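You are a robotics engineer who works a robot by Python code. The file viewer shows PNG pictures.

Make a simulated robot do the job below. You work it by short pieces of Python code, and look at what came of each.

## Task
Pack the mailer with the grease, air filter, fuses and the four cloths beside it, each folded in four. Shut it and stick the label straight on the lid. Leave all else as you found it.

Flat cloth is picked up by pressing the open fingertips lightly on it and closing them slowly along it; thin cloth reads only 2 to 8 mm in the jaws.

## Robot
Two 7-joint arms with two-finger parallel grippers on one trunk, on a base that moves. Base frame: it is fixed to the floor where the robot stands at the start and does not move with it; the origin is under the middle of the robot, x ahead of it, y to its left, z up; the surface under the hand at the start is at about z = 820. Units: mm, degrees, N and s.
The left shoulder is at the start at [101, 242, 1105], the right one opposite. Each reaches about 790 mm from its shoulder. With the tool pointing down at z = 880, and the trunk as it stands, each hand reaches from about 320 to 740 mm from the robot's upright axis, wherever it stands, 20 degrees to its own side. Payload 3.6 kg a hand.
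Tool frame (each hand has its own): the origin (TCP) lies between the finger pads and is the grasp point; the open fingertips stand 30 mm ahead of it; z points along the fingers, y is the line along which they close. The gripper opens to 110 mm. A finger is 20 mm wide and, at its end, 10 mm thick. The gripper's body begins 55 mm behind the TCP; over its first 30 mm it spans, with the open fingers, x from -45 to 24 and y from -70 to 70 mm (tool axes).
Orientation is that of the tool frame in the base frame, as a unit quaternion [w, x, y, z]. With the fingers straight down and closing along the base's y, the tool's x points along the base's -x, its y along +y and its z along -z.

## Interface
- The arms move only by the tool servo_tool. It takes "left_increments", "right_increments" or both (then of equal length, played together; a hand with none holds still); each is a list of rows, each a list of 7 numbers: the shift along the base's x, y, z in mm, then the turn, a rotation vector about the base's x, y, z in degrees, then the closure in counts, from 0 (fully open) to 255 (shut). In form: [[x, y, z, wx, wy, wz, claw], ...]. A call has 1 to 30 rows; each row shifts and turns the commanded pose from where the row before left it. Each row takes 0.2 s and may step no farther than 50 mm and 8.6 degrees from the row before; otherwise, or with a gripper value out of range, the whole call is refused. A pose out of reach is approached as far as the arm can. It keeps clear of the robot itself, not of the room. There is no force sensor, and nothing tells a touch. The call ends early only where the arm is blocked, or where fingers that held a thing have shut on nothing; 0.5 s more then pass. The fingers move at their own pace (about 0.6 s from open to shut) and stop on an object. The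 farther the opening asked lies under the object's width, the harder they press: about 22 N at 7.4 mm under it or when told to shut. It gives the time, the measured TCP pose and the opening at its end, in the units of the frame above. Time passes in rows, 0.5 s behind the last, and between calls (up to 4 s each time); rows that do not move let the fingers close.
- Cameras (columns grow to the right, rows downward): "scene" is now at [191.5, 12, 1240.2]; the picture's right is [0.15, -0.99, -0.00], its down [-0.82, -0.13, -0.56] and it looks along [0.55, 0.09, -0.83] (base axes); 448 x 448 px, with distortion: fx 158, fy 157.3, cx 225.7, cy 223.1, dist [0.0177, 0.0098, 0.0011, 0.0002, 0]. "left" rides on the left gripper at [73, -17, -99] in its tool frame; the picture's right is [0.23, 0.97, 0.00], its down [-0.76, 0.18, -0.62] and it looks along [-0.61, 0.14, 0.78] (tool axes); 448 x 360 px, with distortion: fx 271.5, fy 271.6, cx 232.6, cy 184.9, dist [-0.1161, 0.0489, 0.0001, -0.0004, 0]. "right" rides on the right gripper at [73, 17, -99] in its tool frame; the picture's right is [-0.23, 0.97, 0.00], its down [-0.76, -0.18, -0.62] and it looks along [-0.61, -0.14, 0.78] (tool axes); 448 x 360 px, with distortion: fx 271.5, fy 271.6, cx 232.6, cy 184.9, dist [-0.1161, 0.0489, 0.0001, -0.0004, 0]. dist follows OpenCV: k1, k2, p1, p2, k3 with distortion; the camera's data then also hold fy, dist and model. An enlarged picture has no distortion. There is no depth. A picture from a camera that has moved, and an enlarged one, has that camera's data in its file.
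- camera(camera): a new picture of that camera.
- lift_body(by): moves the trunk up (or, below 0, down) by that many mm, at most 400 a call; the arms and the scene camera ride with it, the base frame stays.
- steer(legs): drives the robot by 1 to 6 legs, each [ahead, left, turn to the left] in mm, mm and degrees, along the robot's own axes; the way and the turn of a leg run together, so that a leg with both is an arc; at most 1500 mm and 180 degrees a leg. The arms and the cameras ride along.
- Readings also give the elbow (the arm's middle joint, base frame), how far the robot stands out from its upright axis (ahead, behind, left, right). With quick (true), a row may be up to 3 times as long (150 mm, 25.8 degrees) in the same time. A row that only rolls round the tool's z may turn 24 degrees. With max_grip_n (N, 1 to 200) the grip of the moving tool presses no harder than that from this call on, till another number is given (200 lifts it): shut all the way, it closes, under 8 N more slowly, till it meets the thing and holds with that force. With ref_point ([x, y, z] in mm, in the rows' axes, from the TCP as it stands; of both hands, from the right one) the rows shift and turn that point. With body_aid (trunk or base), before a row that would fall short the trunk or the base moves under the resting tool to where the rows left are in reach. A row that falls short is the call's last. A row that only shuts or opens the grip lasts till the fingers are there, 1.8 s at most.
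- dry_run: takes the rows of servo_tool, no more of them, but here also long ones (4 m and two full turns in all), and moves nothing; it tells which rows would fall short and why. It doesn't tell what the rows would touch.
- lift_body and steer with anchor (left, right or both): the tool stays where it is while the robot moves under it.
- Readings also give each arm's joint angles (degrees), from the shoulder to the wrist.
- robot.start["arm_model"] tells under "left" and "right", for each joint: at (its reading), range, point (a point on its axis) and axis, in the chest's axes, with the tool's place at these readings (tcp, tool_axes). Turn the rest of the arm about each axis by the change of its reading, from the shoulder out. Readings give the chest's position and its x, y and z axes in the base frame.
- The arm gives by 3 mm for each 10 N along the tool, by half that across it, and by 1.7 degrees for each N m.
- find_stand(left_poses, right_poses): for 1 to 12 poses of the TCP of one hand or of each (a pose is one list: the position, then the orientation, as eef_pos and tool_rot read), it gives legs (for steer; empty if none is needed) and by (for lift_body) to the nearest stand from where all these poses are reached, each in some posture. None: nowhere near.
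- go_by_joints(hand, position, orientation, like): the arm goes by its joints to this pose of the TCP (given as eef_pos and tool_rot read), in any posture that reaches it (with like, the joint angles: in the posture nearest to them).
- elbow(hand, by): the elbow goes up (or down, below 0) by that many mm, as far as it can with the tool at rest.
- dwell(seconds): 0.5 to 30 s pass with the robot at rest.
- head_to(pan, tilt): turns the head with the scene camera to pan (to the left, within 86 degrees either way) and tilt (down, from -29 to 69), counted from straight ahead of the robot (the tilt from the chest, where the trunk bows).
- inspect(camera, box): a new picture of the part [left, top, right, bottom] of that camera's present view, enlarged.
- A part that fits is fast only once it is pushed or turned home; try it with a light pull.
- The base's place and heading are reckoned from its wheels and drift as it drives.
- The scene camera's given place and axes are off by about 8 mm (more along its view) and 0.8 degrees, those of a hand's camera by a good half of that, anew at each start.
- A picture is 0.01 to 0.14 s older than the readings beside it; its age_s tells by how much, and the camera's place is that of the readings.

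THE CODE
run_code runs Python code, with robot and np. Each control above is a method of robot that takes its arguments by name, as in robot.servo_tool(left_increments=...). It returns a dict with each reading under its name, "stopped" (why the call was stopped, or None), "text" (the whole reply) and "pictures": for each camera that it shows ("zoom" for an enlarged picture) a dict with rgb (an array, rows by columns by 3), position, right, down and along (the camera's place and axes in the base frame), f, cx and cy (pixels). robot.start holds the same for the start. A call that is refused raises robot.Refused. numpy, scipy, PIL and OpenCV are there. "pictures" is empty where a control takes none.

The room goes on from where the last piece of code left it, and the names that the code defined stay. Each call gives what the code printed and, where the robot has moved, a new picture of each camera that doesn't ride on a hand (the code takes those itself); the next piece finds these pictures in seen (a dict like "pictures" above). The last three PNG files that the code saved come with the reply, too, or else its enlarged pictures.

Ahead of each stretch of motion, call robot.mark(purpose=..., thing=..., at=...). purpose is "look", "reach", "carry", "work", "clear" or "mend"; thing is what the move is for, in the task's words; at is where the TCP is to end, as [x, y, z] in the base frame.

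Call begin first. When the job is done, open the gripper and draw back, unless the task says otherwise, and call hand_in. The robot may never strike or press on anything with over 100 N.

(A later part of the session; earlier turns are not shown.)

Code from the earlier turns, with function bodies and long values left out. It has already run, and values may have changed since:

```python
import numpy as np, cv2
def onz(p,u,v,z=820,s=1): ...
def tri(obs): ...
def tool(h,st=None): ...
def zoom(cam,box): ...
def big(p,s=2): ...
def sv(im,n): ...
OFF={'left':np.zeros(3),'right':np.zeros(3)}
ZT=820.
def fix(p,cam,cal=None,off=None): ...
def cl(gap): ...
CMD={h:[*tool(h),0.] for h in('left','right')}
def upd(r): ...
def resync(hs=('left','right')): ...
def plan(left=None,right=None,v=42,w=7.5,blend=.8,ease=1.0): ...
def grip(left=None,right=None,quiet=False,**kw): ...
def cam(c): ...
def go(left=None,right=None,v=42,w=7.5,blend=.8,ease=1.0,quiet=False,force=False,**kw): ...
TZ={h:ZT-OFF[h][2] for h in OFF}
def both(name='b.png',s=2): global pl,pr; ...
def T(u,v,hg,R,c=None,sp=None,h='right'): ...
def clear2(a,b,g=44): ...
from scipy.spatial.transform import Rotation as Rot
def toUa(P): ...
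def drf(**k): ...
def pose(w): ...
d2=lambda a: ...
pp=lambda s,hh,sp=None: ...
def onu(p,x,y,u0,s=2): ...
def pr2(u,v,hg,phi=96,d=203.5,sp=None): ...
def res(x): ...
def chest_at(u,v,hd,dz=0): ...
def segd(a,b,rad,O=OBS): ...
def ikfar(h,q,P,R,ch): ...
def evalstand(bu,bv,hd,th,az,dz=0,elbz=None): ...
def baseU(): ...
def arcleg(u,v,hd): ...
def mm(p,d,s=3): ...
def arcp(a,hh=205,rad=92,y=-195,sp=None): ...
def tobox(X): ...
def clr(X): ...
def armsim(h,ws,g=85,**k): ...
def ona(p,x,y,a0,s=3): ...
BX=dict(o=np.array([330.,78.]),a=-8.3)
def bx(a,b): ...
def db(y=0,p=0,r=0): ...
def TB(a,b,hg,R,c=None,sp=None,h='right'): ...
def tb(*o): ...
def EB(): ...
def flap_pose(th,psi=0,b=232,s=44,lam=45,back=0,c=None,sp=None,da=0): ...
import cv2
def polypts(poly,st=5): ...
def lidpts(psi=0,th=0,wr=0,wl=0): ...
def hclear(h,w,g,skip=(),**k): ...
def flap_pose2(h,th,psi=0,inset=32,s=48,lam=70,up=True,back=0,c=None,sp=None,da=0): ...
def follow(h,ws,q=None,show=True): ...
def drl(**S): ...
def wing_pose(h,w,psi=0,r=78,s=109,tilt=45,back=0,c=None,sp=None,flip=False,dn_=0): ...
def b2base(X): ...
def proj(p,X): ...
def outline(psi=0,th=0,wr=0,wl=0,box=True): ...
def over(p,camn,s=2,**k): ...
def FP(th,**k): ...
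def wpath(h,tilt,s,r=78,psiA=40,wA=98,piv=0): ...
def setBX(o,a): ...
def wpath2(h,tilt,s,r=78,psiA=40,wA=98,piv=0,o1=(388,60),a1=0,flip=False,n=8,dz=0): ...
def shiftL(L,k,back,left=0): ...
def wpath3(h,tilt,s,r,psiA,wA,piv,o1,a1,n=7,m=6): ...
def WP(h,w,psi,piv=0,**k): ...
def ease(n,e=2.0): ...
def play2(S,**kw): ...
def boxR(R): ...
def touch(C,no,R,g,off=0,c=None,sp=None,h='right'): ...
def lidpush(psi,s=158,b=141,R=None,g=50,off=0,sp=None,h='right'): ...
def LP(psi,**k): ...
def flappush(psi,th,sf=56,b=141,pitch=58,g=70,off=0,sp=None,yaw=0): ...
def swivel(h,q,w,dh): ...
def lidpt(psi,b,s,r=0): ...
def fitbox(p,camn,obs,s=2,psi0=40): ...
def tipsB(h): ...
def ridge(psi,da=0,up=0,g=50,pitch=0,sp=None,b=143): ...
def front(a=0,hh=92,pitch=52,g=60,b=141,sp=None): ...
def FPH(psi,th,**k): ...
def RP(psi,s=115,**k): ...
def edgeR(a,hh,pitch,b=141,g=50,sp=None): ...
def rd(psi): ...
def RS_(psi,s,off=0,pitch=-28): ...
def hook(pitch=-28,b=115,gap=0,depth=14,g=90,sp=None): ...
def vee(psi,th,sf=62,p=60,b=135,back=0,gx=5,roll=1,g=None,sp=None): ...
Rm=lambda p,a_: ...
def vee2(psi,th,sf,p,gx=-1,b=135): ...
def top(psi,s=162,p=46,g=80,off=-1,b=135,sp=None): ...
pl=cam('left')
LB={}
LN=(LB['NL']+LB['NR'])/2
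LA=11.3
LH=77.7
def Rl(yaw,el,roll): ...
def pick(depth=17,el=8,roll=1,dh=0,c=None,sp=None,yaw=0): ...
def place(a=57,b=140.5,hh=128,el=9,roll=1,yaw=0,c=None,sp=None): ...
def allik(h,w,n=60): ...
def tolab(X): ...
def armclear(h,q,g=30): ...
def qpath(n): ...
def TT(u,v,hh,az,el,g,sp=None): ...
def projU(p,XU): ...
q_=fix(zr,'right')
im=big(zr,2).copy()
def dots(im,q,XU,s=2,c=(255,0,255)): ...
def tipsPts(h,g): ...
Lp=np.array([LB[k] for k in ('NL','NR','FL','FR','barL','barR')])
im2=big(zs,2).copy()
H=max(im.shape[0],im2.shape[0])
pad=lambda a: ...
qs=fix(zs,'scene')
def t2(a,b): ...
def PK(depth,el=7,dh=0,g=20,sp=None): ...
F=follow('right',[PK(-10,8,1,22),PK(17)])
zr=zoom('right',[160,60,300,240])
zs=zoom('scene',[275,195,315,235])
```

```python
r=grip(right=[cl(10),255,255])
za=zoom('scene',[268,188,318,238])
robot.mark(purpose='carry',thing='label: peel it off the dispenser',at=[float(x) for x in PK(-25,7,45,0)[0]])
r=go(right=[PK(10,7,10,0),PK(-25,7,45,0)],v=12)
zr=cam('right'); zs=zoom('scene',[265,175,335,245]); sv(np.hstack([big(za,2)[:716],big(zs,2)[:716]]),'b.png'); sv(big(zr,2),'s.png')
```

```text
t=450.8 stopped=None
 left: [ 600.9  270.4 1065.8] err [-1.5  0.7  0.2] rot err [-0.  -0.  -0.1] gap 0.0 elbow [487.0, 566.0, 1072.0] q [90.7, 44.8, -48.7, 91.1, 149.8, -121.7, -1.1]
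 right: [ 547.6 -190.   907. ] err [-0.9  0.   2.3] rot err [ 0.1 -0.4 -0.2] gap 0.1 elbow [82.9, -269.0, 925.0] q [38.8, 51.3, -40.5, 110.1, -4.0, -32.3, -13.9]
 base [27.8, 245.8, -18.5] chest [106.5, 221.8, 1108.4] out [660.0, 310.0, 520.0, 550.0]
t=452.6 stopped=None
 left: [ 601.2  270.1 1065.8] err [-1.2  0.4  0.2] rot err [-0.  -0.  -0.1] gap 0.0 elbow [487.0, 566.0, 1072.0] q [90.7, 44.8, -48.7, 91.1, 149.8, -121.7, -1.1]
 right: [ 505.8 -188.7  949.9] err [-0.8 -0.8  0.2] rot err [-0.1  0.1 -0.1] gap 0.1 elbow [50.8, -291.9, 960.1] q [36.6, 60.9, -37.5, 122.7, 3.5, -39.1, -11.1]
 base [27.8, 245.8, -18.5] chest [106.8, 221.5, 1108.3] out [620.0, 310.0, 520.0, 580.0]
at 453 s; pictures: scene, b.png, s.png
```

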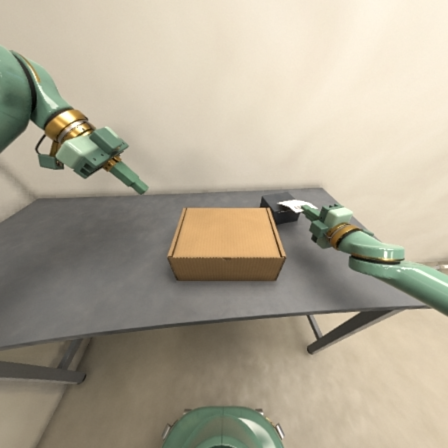

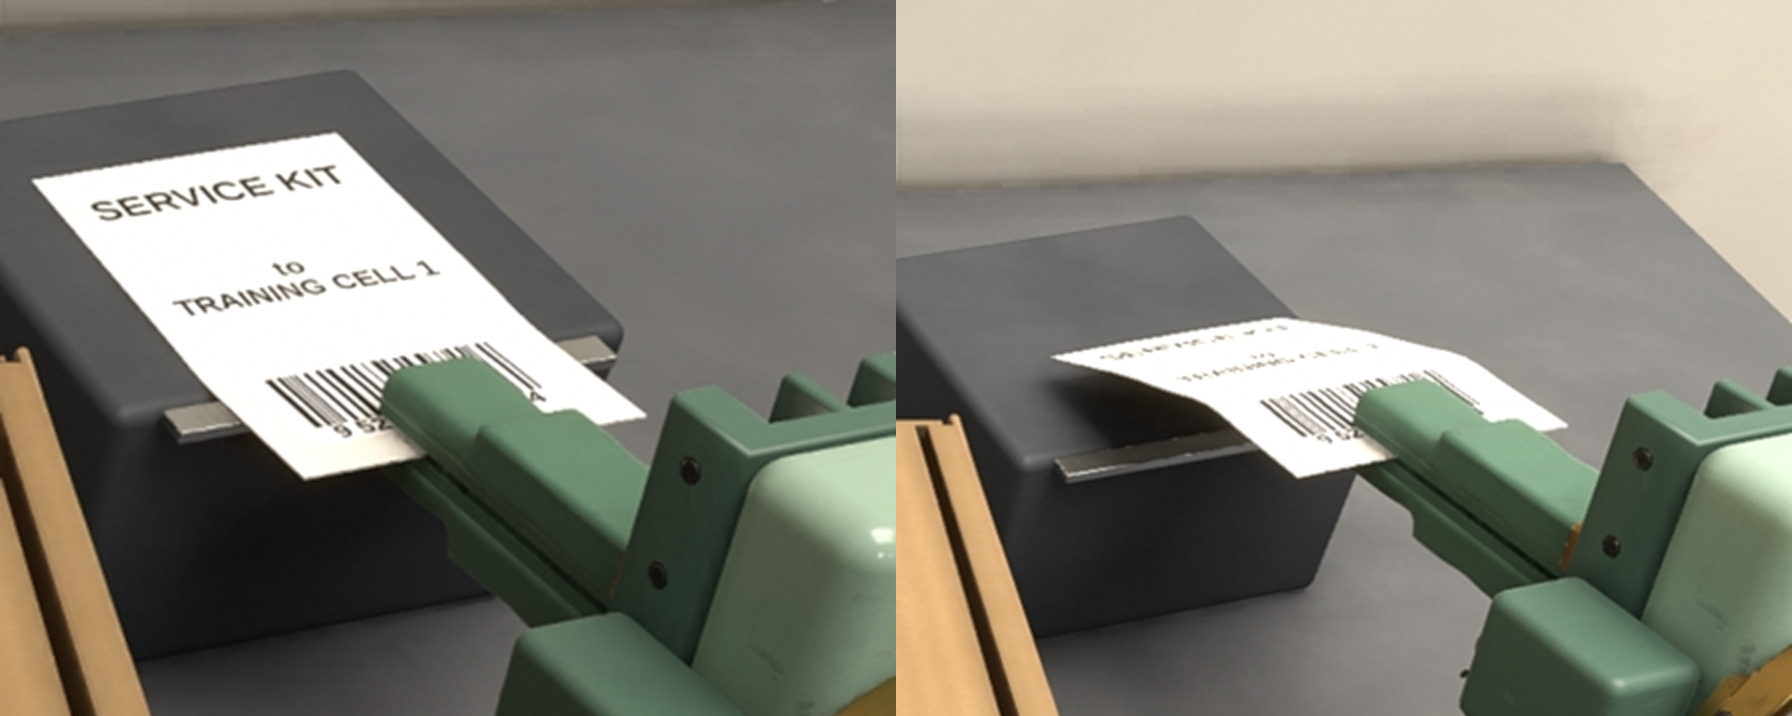

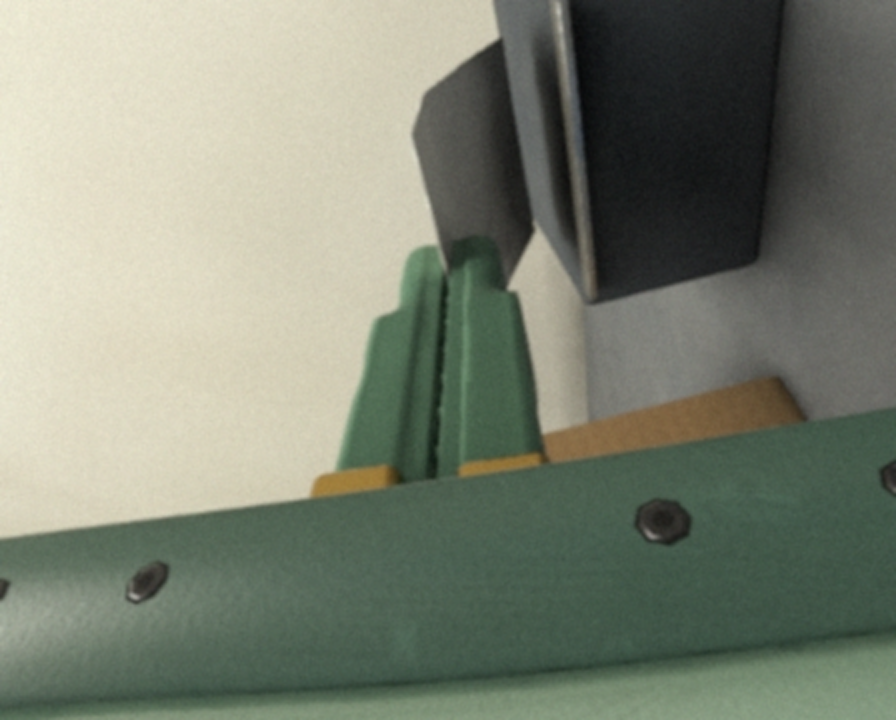

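```python
hdn=np.radians(-18.5); fw=np.array([np.cos(hdn),np.sin(hdn),0])
def PL(a,hh,el=8,b=140.5,yaw=0,c=255,sp=None): return TB(a,b,hh,Rl(BX['a']+yaw,el,-1),c,sp)
for back in (0,60,110,150):
    L=[PK(-35,7,130,0),PL(70,215,8,b=40,yaw=10),PL(70,215),PL(75,170),PL(57,126),PL(20,128),PL(0,160)]
    L=[(w[0]+fw*back*(0 if i==0 else 1),w[1],w[2]) for i,w in enumerate(L)]
    S,_r=plan(right=L,v=45); F=follow('right',S['right']); print(back,max(f[0] for f in F),F[-8][1],F[-4][1],F[-4][2]-[back,0,0],drl(right=S['right'])[:150])
```

```text
0 29 [ 19. -21. -22. 143.   3. -84. -74.] [ 14. -13. -49. 130. -33. -80. -40.] [ 80.  86. -15.] right hand would fall short: row 5, 6, 7, 14 (row 5: joint 4 at its end (1 is at the shoulder); short by 6.0 mm and 0.0 degrees; the last pose is in r
60 0 [ 56.  34. -48. 139.  25. -97.  -6.] [  53.   10.  -66.  122.    4. -114.    6.] [201. -43.  55.] right hand would fall short: row 13 (row 13: the arm would meet the robot's body; short by 8.0 mm and 0.0 degrees; the last pose is in reach with the 
110 0 [ 59.  33. -49. 129.  23. -89. -10.] [  57.   10.  -62.  113.    3. -104.    3.] [164. -45.  68.] every row is in reach
150 0 [ 62.  32. -49. 122.  23. -81. -13.] [ 59.   9. -60. 105.   2. -96.   1.] [135. -42.  80.] every row is in reach
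at 453 s; pictures: scene
```

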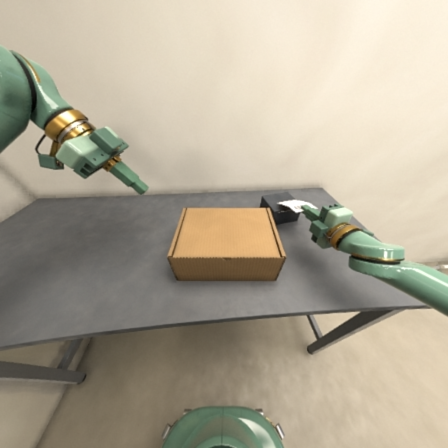

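```python
w=PL(62,218)
robot.mark(purpose='carry',thing='label to the mailer lid',at=[float(x) for x in PL(57,126)[0]])
r=go(right=[PK(-20,6,140,0)],v=26)
r=robot.steer(legs=[[-120,0,0]]); upd(r); resync(); print(r['stopped'],baseU(),tipsB('right'),tipsB('left'))
pz=zoom('scene',[165,165,335,335]); pr=cam('right'); sv(np.hstack([over(pz,'scene',psi=90,th=90,wr=90,wl=90)[:720],big(pr,2)]),'b.png')
```

```text
t=454.0 stopped=None
 left: [ 601.3  270.1 1065.7] err [-1.1  0.4  0.1] rot err [-0.  -0.  -0.1] gap 0.0 elbow [487.0, 566.0, 1072.0] q [90.7, 44.8, -48.7, 91.1, 149.8, -121.7, -1.1]
 right: [ 510.3 -188.3 1045.1] err [-1.2 -0.2  1. ] rot err [-0.3  0.2  0. ] gap 0.1 elbow [71.1, -310.0, 1003.8] q [52.6, 65.0, -39.2, 127.3, 25.5, -48.2, -16.7]
 base [27.8, 245.8, -18.5] chest [107.0, 221.5, 1108.3] out [620.0, 310.0, 520.0, 590.0]
None [-156.   254.    -3.4] [  70.6 -102.1  217.4] [-17.8 333.9 225.3]
at 456 s; pictures: scene, b.png
```

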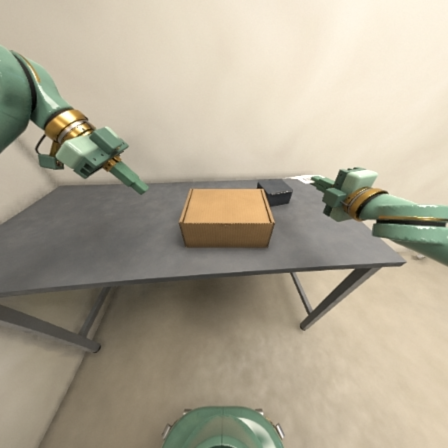

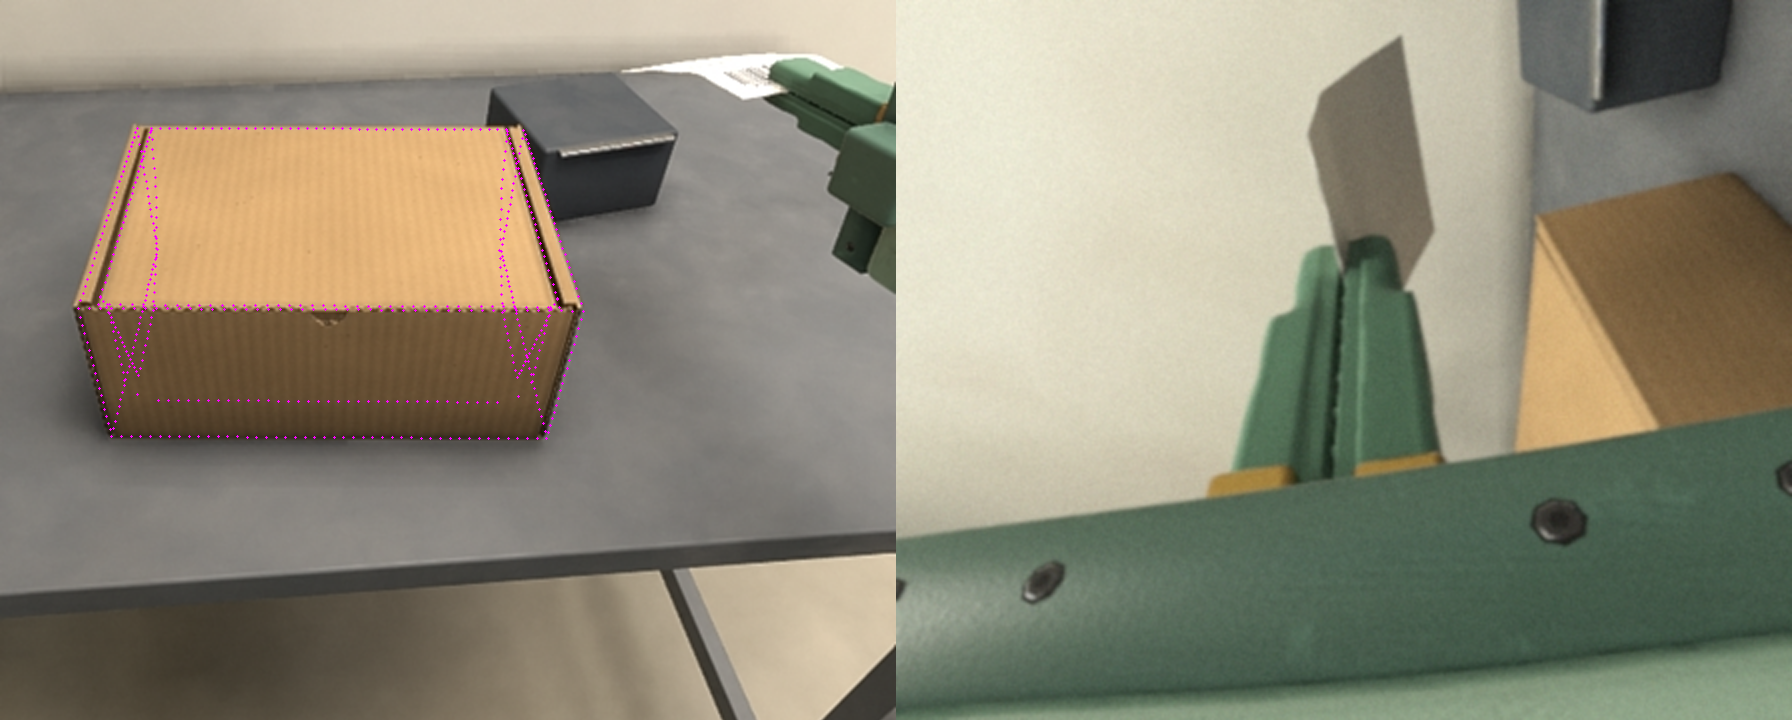

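```python
x,e=fitbox(pz,'scene',[((0,0,112),(581,308)),((0,281,112),(75,306)),((0,0,0),(546,438)),((0,281,0),(109,437)),((194,0,112),(524,126)),((194,281,112),(134,126))],psi0=90); print(x,e)
assert np.abs(e).max()<6 and np.linalg.norm(x[:2]-BX['o'])<12
setBX(x[:2],x[2])
RLf=db(-78,36)
wr_=[PL(68,205,6,b=30,yaw=8),PL(70,180,5)]; wl=[TB(120,235,175,RLf,255,h='left')]
S,_r=plan(left=wl,right=wr_,v=34); print([max(f[0] for f in follow(h,S[h])) for h in S],follow('right',S['right'])[-1],clear2(S['left'][-1],S['right'][-1],0))
robot.mark(purpose='carry',thing='label to the mailer lid',at=[float(x) for x in PL(57,126)[0]])
r=go(left=wl,right=wr_,v=34)
both(); pz=zoom('scene',[180,170,280,270]); sv(np.hstack([over(pz,'scene',psi=90,th=90,wr=90,wl=90)[:720],over(pr,'right',psi=90,th=90,wr=90,wl=90)]),'b.png'); sv(over(pl,'left',psi=90,th=90,wr=90,wl=90),'s.png')
```

```text
[389.8  67.8  -3.6  90. ] [ 0.  1.  1.  1. -1. -1.  1. -2. -3.  3.  1.  1.]
[0, 0] (0, array([ 57.,   7., -58., 111.,  -1., -99.,  -3.]), array([157., -24.,  69.])) 89.48639029096445
t=458.2 stopped=None
 left: [ 583.6  175.2 1015.2] err [ 0.1  0.1 -0.1] rot err [ 0.1  0.1 -0. ] gap 0.0 elbow [394.0, 467.1, 1065.0] q [92.1, 18.9, -49.7, 58.9, 120.3, -107.7, -8.6]
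 right: [ 473.9   90.3 1006.4] err [ 0.4  0.3 -0.2] rot err [-0.1  0.1  0. ] gap 0.1 elbow [145.8, -60.9, 887.9] q [56.6, 7.4, -58.1, 111.2, -0.8, -98.9, -2.8]
 base [-88.7, 284.4, -17.6] chest [-8.1, 258.7, 1108.7] out [720.0, 310.0, 400.0, 330.0]
at 458 s; pictures: scene, b.png, s.png
```

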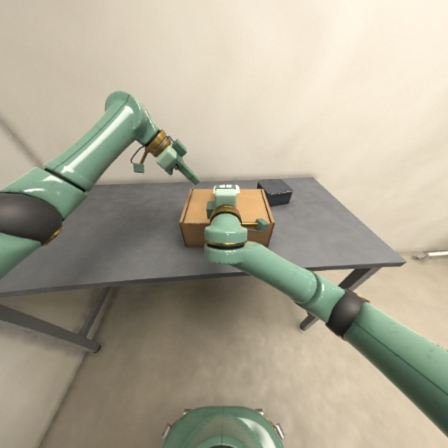

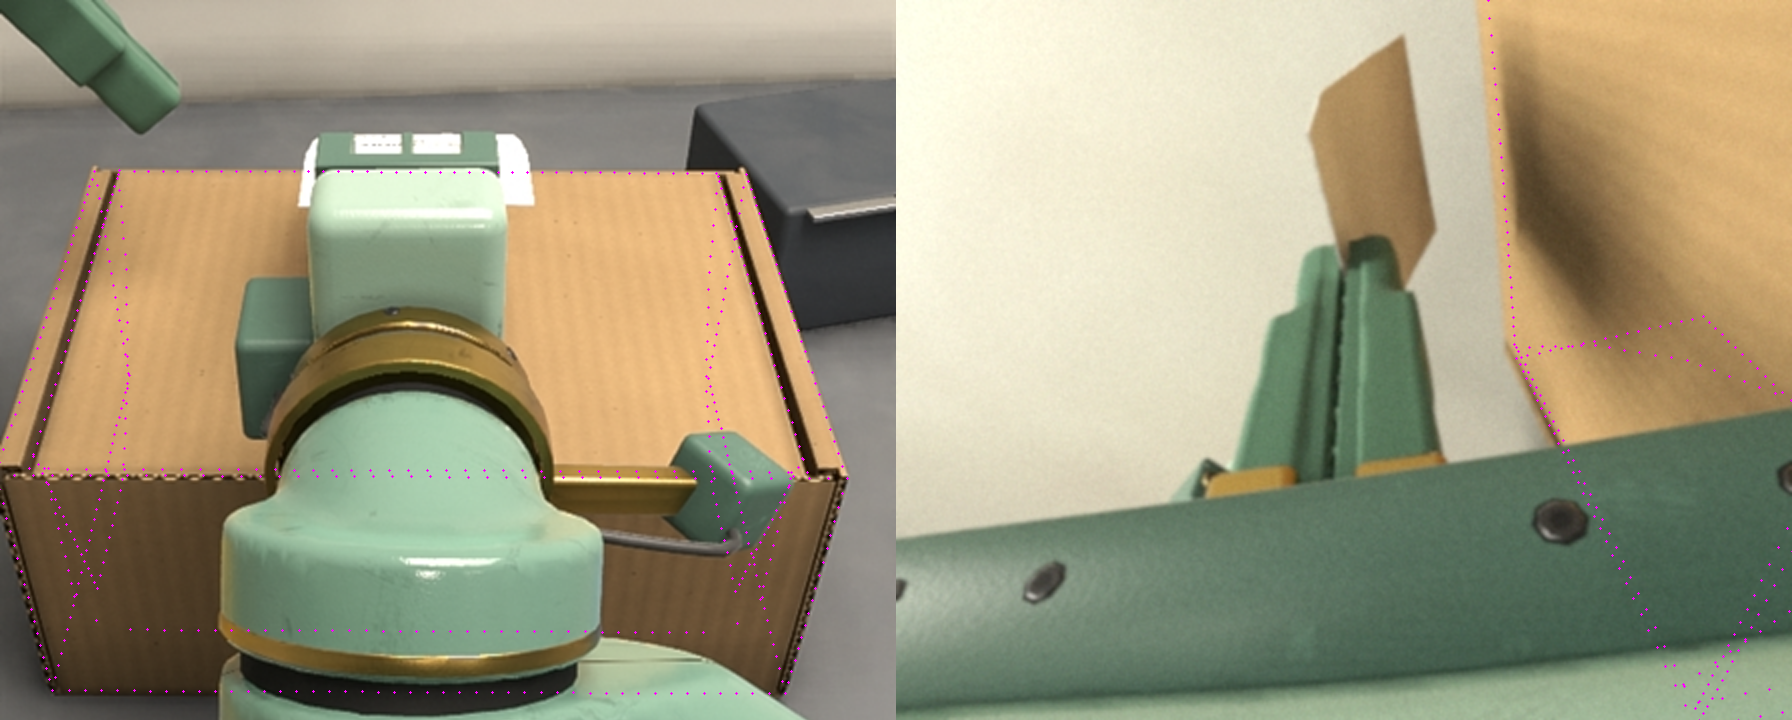

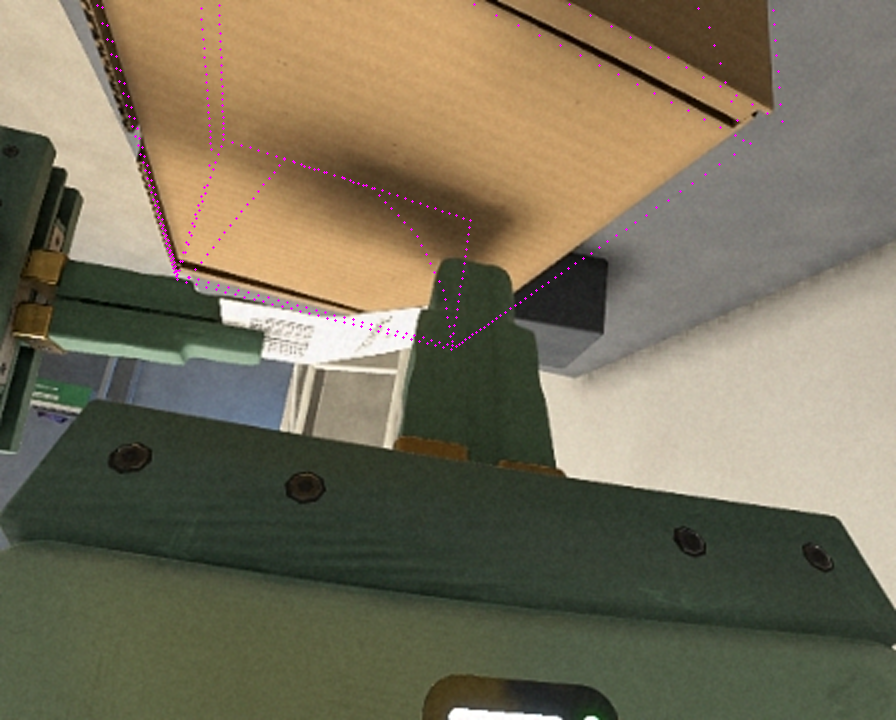

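```python
zs=zoom('scene',[205,178,249,200]); zr=zoom('right',[180,5,300,155]); zl=zoom('left',[95,125,225,205])
print(zs['rgb'].shape,zr['rgb'].shape,zl['rgb'].shape)
sv(big(zs,4),'b.png'); sv(np.hstack([big(zr,2)[:716],big(zl,2)[:716]]),'s.png')
```

```text
(448, 448, 3) (358, 448, 3) (358, 448, 3)
at 458 s; pictures: b.png, s.png
```

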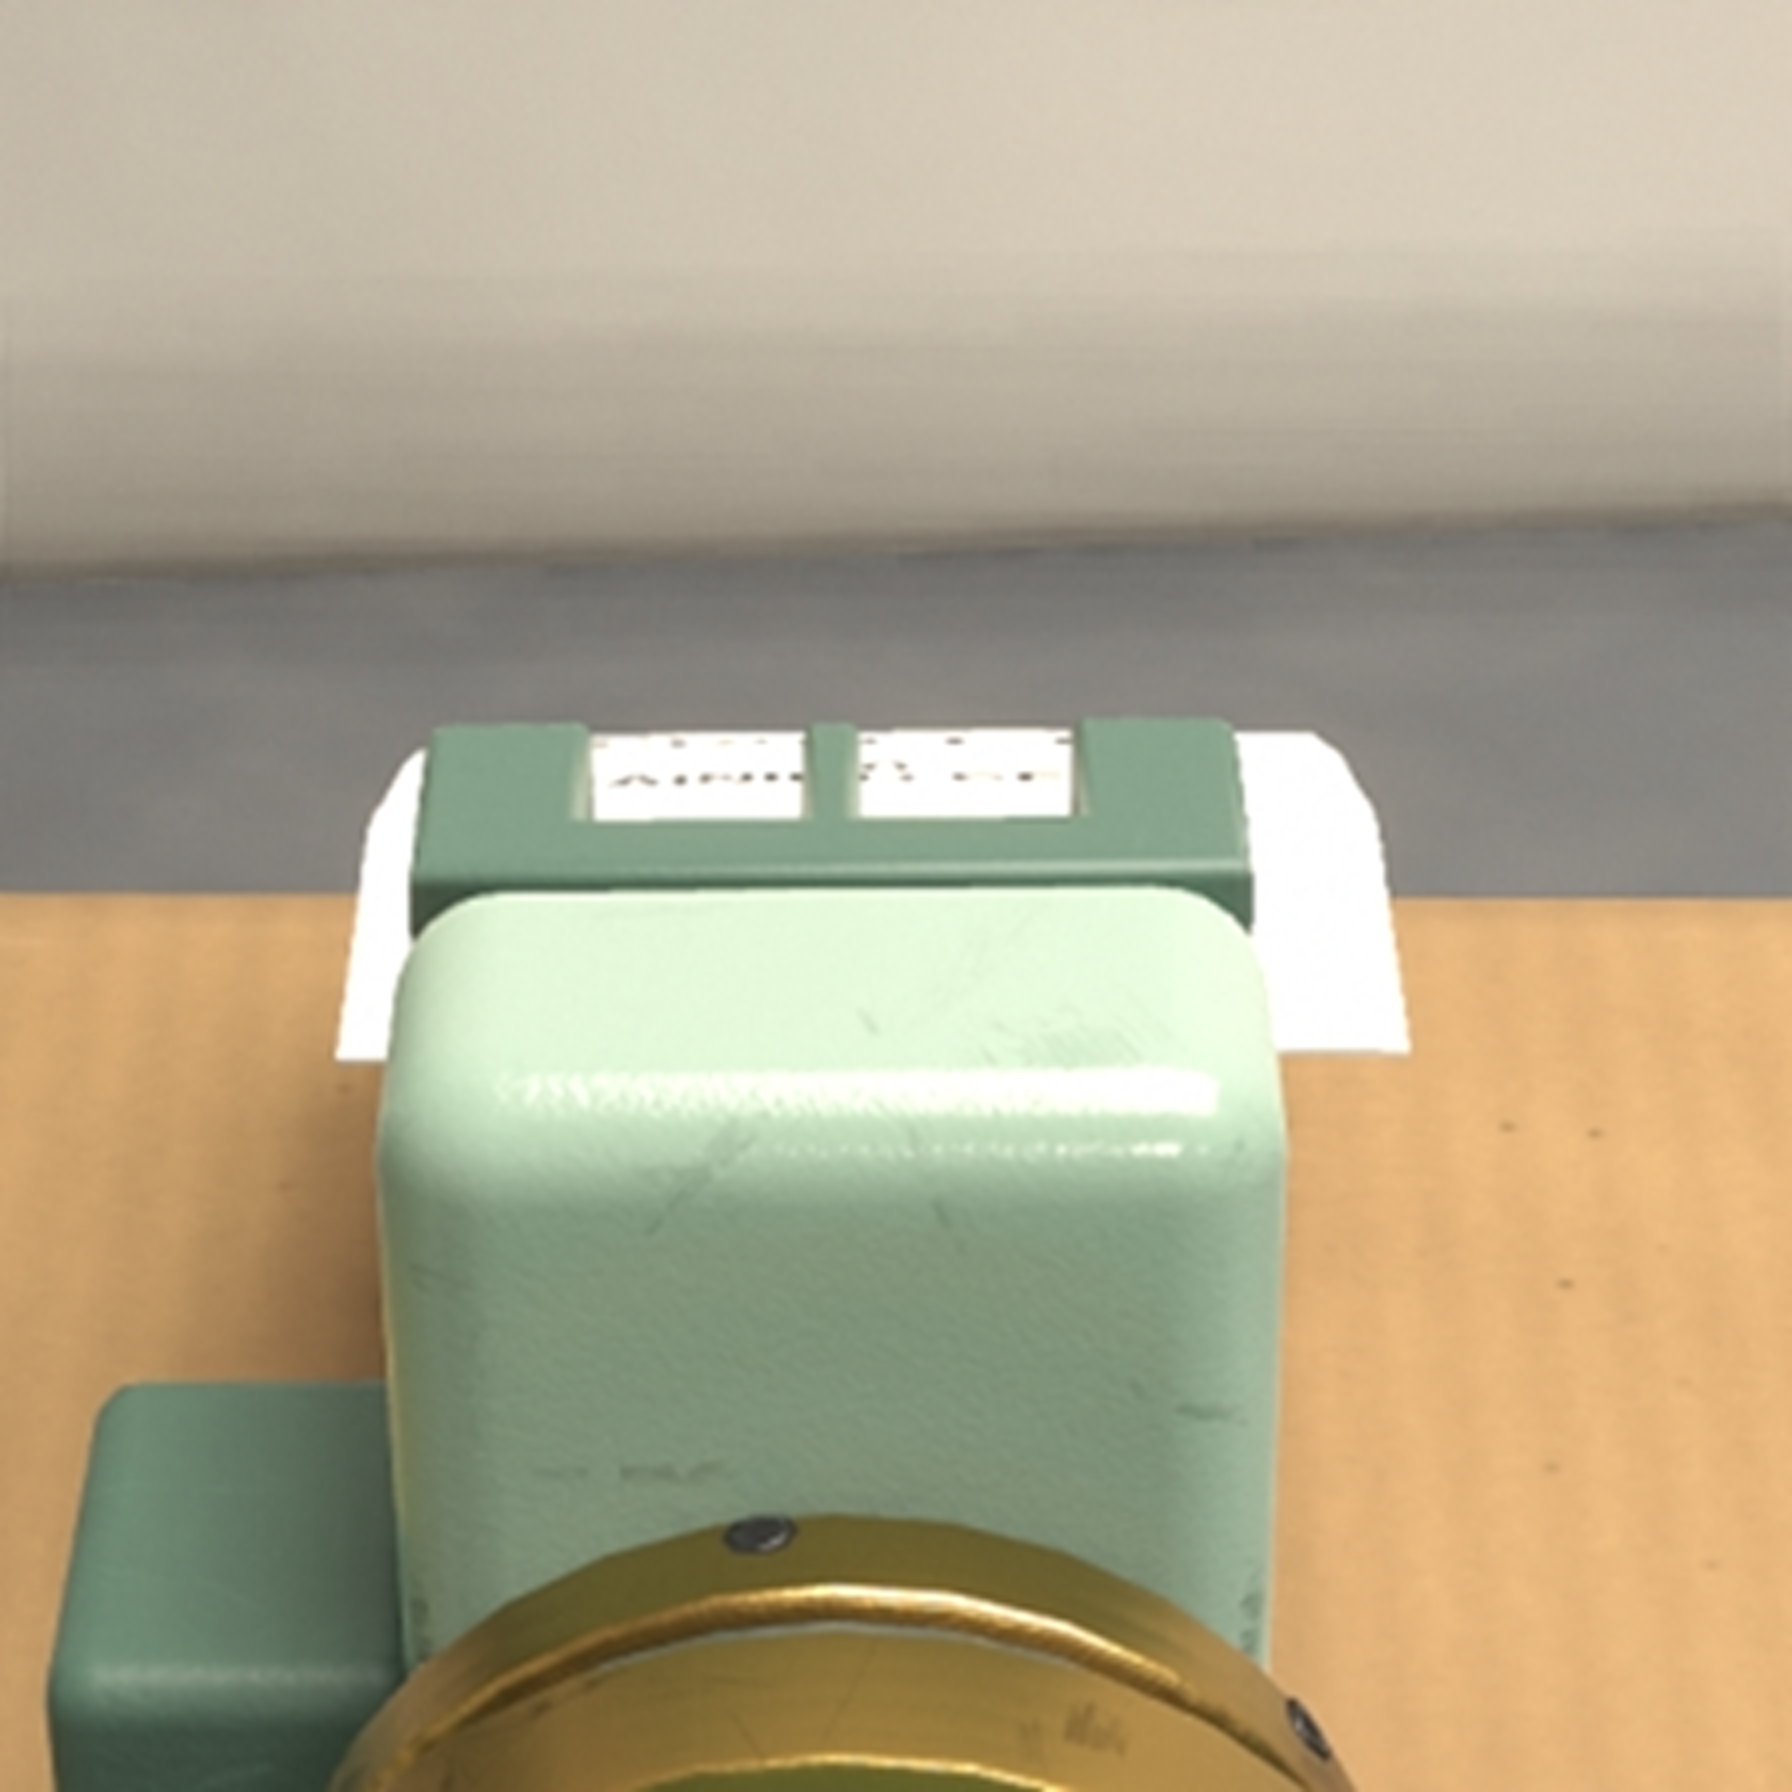

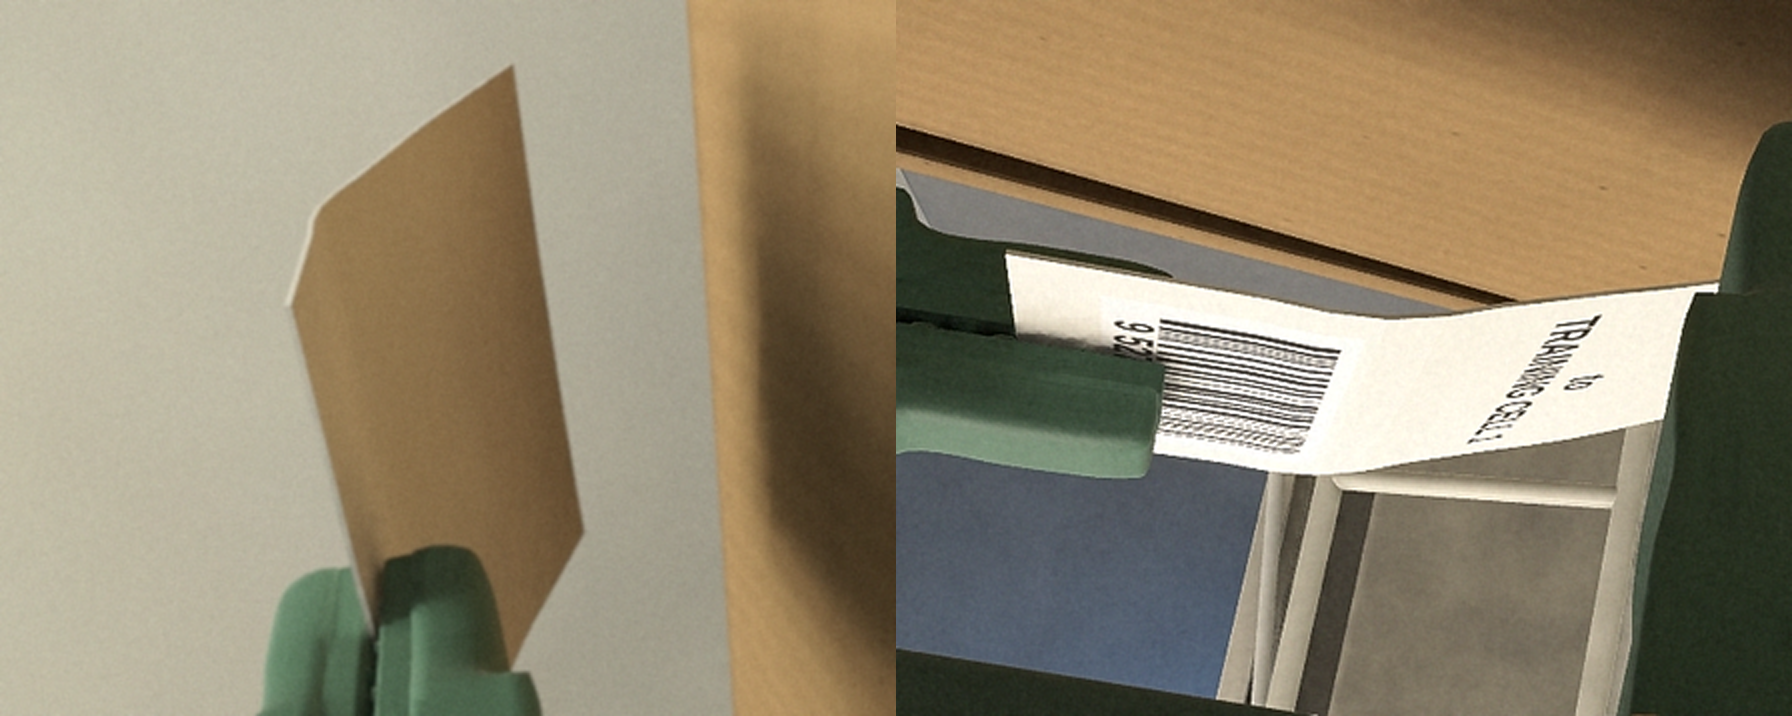

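```python
qs,qr,ql=fix(zs,'scene'),fix(zr,'right'),fix(zl,'left')
def b3(*o): X,e=tri(list(o)); return tobox(toUa(X))[0].round(1),e
for k,o in {'NR':((qs,1411,1051,4),(qr,288,306,2)),'NL':((qs,335,1060,4),(ql,109,252,2)),'J1R':((qs,1376,815,4),(qr,317,210,2),(ql,420,473,2)),'J1L':((qs,372,820,4),(ql,492,318,2)),'FR':((qs,1312,733,4),(qr,513,66,2)),'FL':((qs,432,733,4),(qr,584,532,2))}.items(): print(k,b3(*o))
on=lambda x,y,hh: tobox(toUa(onz(qs,x,y,ZT+hh,4)))[0].round(1)
print(on(335,1060,182),on(1411,1051,182),on(372,820,178.7),on(1376,815,178.7),'lid back edge',on(0,893,112),on(1792,899,112),tipsB('right'))
```

```text
NR (array([ 52.8, 102.8, 183.8]), [1.4, 1.4])
NL (array([ 52.3, 181.5, 179.5]), [2.5, 2.5])
J1R (array([ 90.2, 103.6, 178.3]), [2.1, 3.8, 5.4])
J1L (array([ 89.5, 181. , 176.7]), [3.2, 3.2])
FR (array([157.4, 103. , 151.1]), [1.3, 1.3])
FL (array([162.9, 179.2, 148.9]), [2.2, 2.2])
[ 52.7 180.5 182. ] [ 54.5 103.8 182. ] [ 92.2 180.4 178.7] [ 93.5 103.9 178.7] lid back edge [195.5 224.8 112. ] [195.7  54.7 112. ] [ 70.  140.5 180. ]
at 458 s; pictures: none, as the robot has not moved
```

```python
def PL2(a,hh,el,c=255,sp=None):
    R=Rot.from_rotvec(EB()[0]*np.radians(0.9))*Rl(BX['a']+0.2,el,-1); return TB(a,139.5,hh,R,c,sp)
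def rub(a,b,hh,sp=None): return touch(np.array([a,b,hh-1.5]),np.array([0,0,1.]),RLf,0,c=255,sp=sp,h='left')
print(boxR(PL2(60,130,5)[1]).round(3))
Sr=[PL2(68,172,5),PL2(66,160,5),PL2(64.8,149,5),PL2(64.2,143,5),PL2(62.5,137,6),PL2(60.5,131.5,7.5),PL2(59,127.5,8.5),PL2(58.5,125.5,9)]
Sl=plan(left=[rub(136,141,138)],v=14)[0]['left']; print(len(Sl)); Sl=(Sl+[Sl[-1]]*8)[:8] if len(Sl)<=8 else Sl
Sr=Sr+[Sr[-1]]*(len(Sl)-len(Sr)); Sl=Sl[:]
print(min(clear2(a,b,0) for a,b in zip(Sl,Sr)),clear2(rub(136,141,112),Sr[-1],0),follow('left',Sl)[-1],follow('right',Sr)[-1])
```

```text
[[ 0.  -0.1  1. ]
 [-1.   0.   0. ]
 [-0.  -1.  -0.1]]
9
61.10896713330754 50.35012776904178 (0, array([ 94.,   3., -52.,  43., 110., -97., -15.]), array([273., 462., 252.])) (0, array([ 52.,   9., -60., 111.,  -2., -97.,   1.]), array([136., -32.,  51.]))
at 458 s; pictures: none, as the robot has not moved
```

```python
Sl=[list(CMD['left'])]*2+Sl; Sr=Sr+[Sr[-1]]*(len(Sl)-len(Sr))
robot.mark(purpose='carry',thing='label: lay it on the mailer lid',at=[float(x) for x in Sr[-1][0]])
r=play2({'left':Sl,'right':Sr})
both(); pz=zoom('scene',[195,175,259,239]); sv(np.hstack([big(pz,2)[:720],big(pr,2)]),'b.png'); sv(big(pl,2),'s.png')
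```

```text
t=460.7 stopped=None
 left: [569.3  72.9 983.8] err [ 0.1 -0.6  0.2] rot err [ 0.2  0.1 -0. ] gap 0.0 elbow [378.1, 378.9, 1071.2] q [93.7, 2.5, -51.3, 42.2, 109.7, -98.1, -15.2]
 right: [463.2  92.7 954. ] err [ 0.7  0.4 -0.2] rot err [ 0.1 -0.1  0.2] gap 0.1 elbow [123.0, -63.1, 867.9] q [51.1, 9.0, -59.6, 111.0, -2.9, -96.5, -0.3]
 base [-88.7, 284.5, -17.6] chest [-8.1, 258.7, 1108.7] out [740.0, 310.0, 310.0, 330.0]
at 461 s; pictures: scene, b.png, s.png
```

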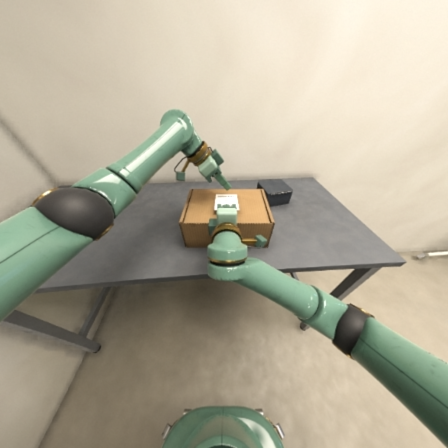

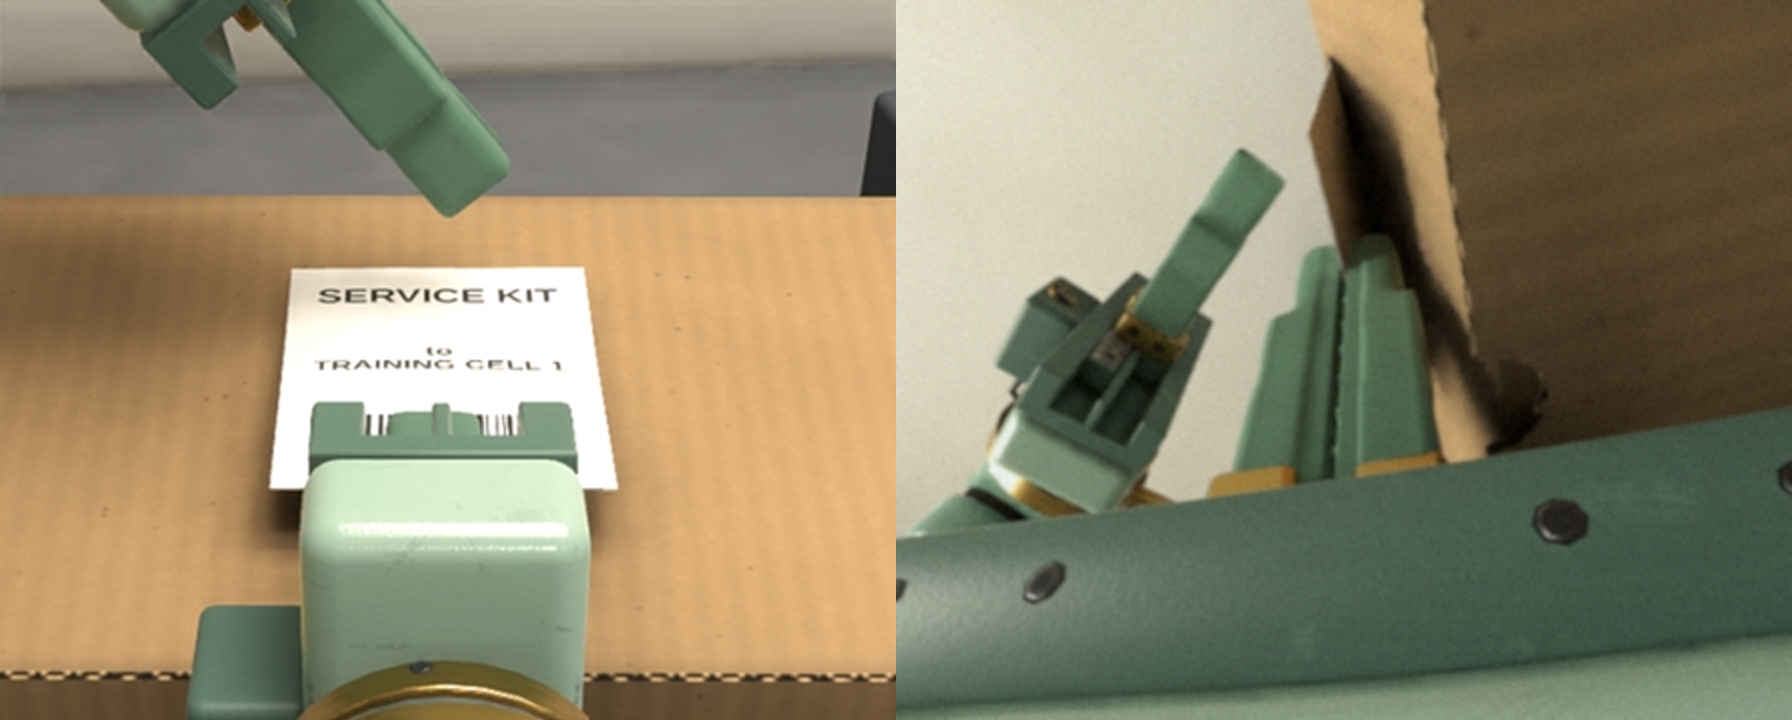

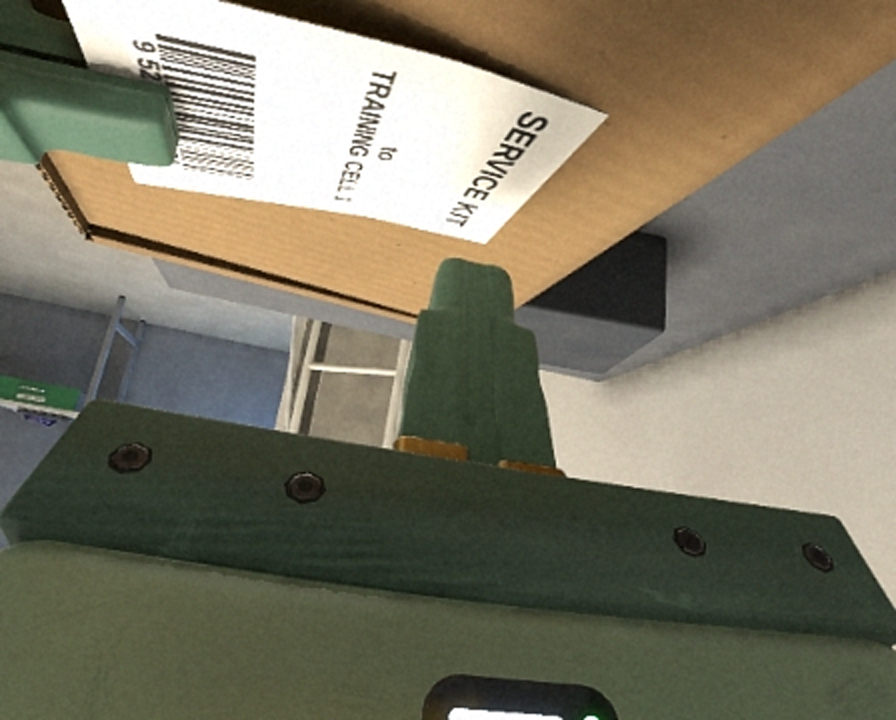

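```python
robot.mark(purpose='work',thing='label: press its far end onto the lid',at=[float(x) for x in rub(136,141,111.5)[0]])
r=play2({'left':[rub(136,141,hh) for hh in (132,123,116,113,111.5)]})
both(); pz=zoom('scene',[195,175,259,239]); sv(np.hstack([big(pz,2)[:720],big(pr,2)]),'b.png'); sv(big(pl,2),'s.png')
```

```text
t=462.0 stopped=None
 left: [569.3  73.  956.6] err [ 0.1 -0.5 -0.5] rot err [ 0.1  0.1 -0. ] gap 0.0 elbow [375.7, 381.1, 1055.1] q [90.7, 2.9, -51.5, 43.1, 107.5, -95.4, -17.2]
 right: [463.3  92.7 954. ] err [ 0.8  0.4 -0.2] rot err [ 0.1 -0.1  0.2] gap 0.1 elbow [123.0, -63.1, 867.9] q [51.1, 9.0, -59.6, 111.0, -2.9, -96.5, -0.3]
 base [-88.7, 284.4, -17.6] chest [-8.1, 258.8, 1108.7] out [740.0, 310.0, 310.0, 330.0]
at 462 s; pictures: scene, b.png, s.png
```

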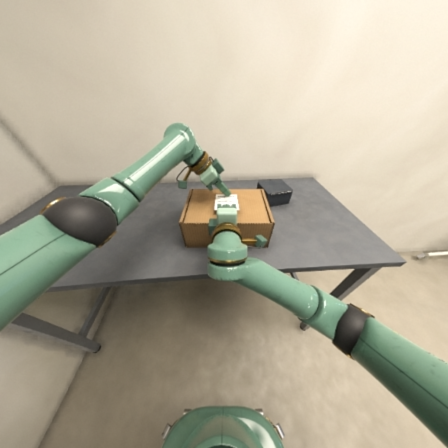

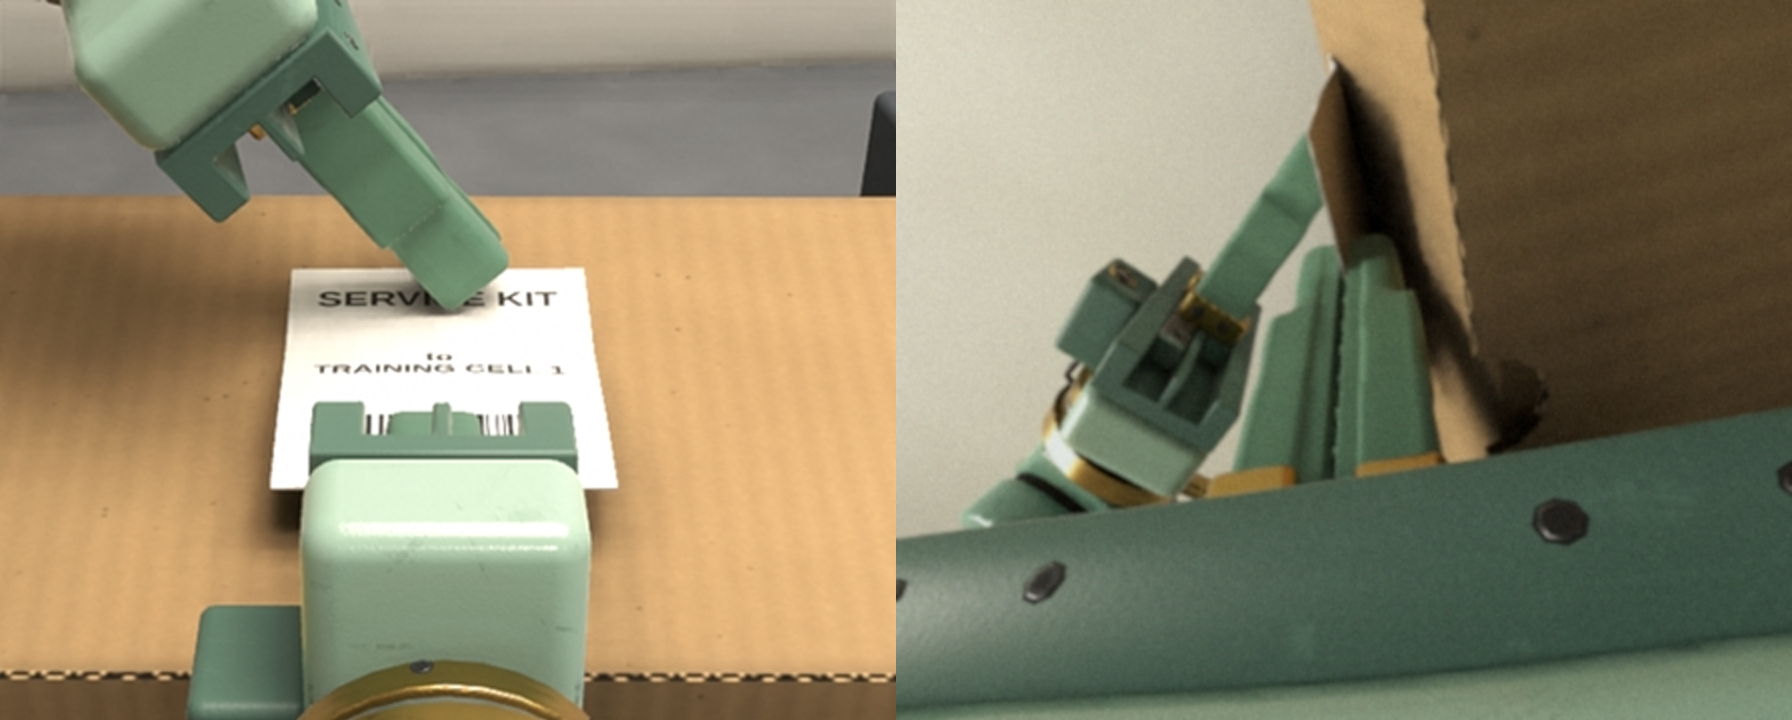

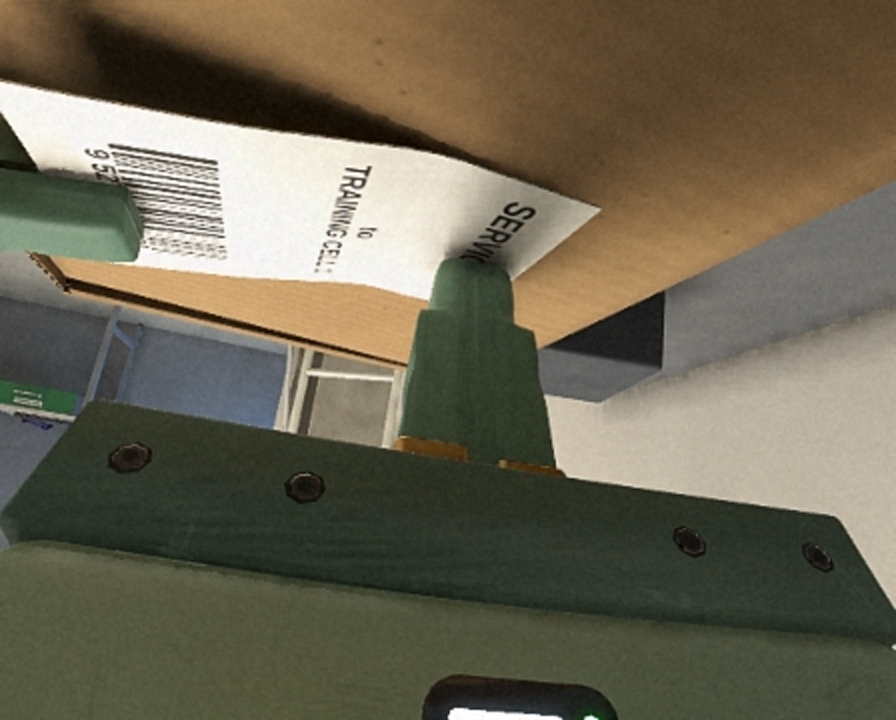

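```python
r=play2({'left':[rub(136,141,109)]})
pl=cam('left'); pz=zoom('scene',[195,175,259,239]); sv(np.hstack([big(pz,2)[:720],big(pl,2)]),'b.png')
```

```text
t=462.4 stopped=None
 left: [568.6  72.9 956.3] err [-0.6 -0.6  1.7] rot err [ 0.1  0.  -0.1] gap 0.0 elbow [376.0, 381.9, 1054.0] q [90.6, 3.0, -51.5, 43.4, 107.5, -95.3, -17.2]
 right: [463.3  92.6 954. ] err [ 0.8  0.3 -0.2] rot err [ 0.1 -0.1  0.2] gap 0.1 elbow [123.0, -63.1, 867.9] q [51.1, 9.0, -59.6, 110.9, -2.9, -96.5, -0.3]
 base [-88.7, 284.4, -17.6] chest [-8.1, 258.7, 1108.7] out [740.0, 310.0, 310.0, 330.0]
at 462 s; pictures: scene, b.png
```

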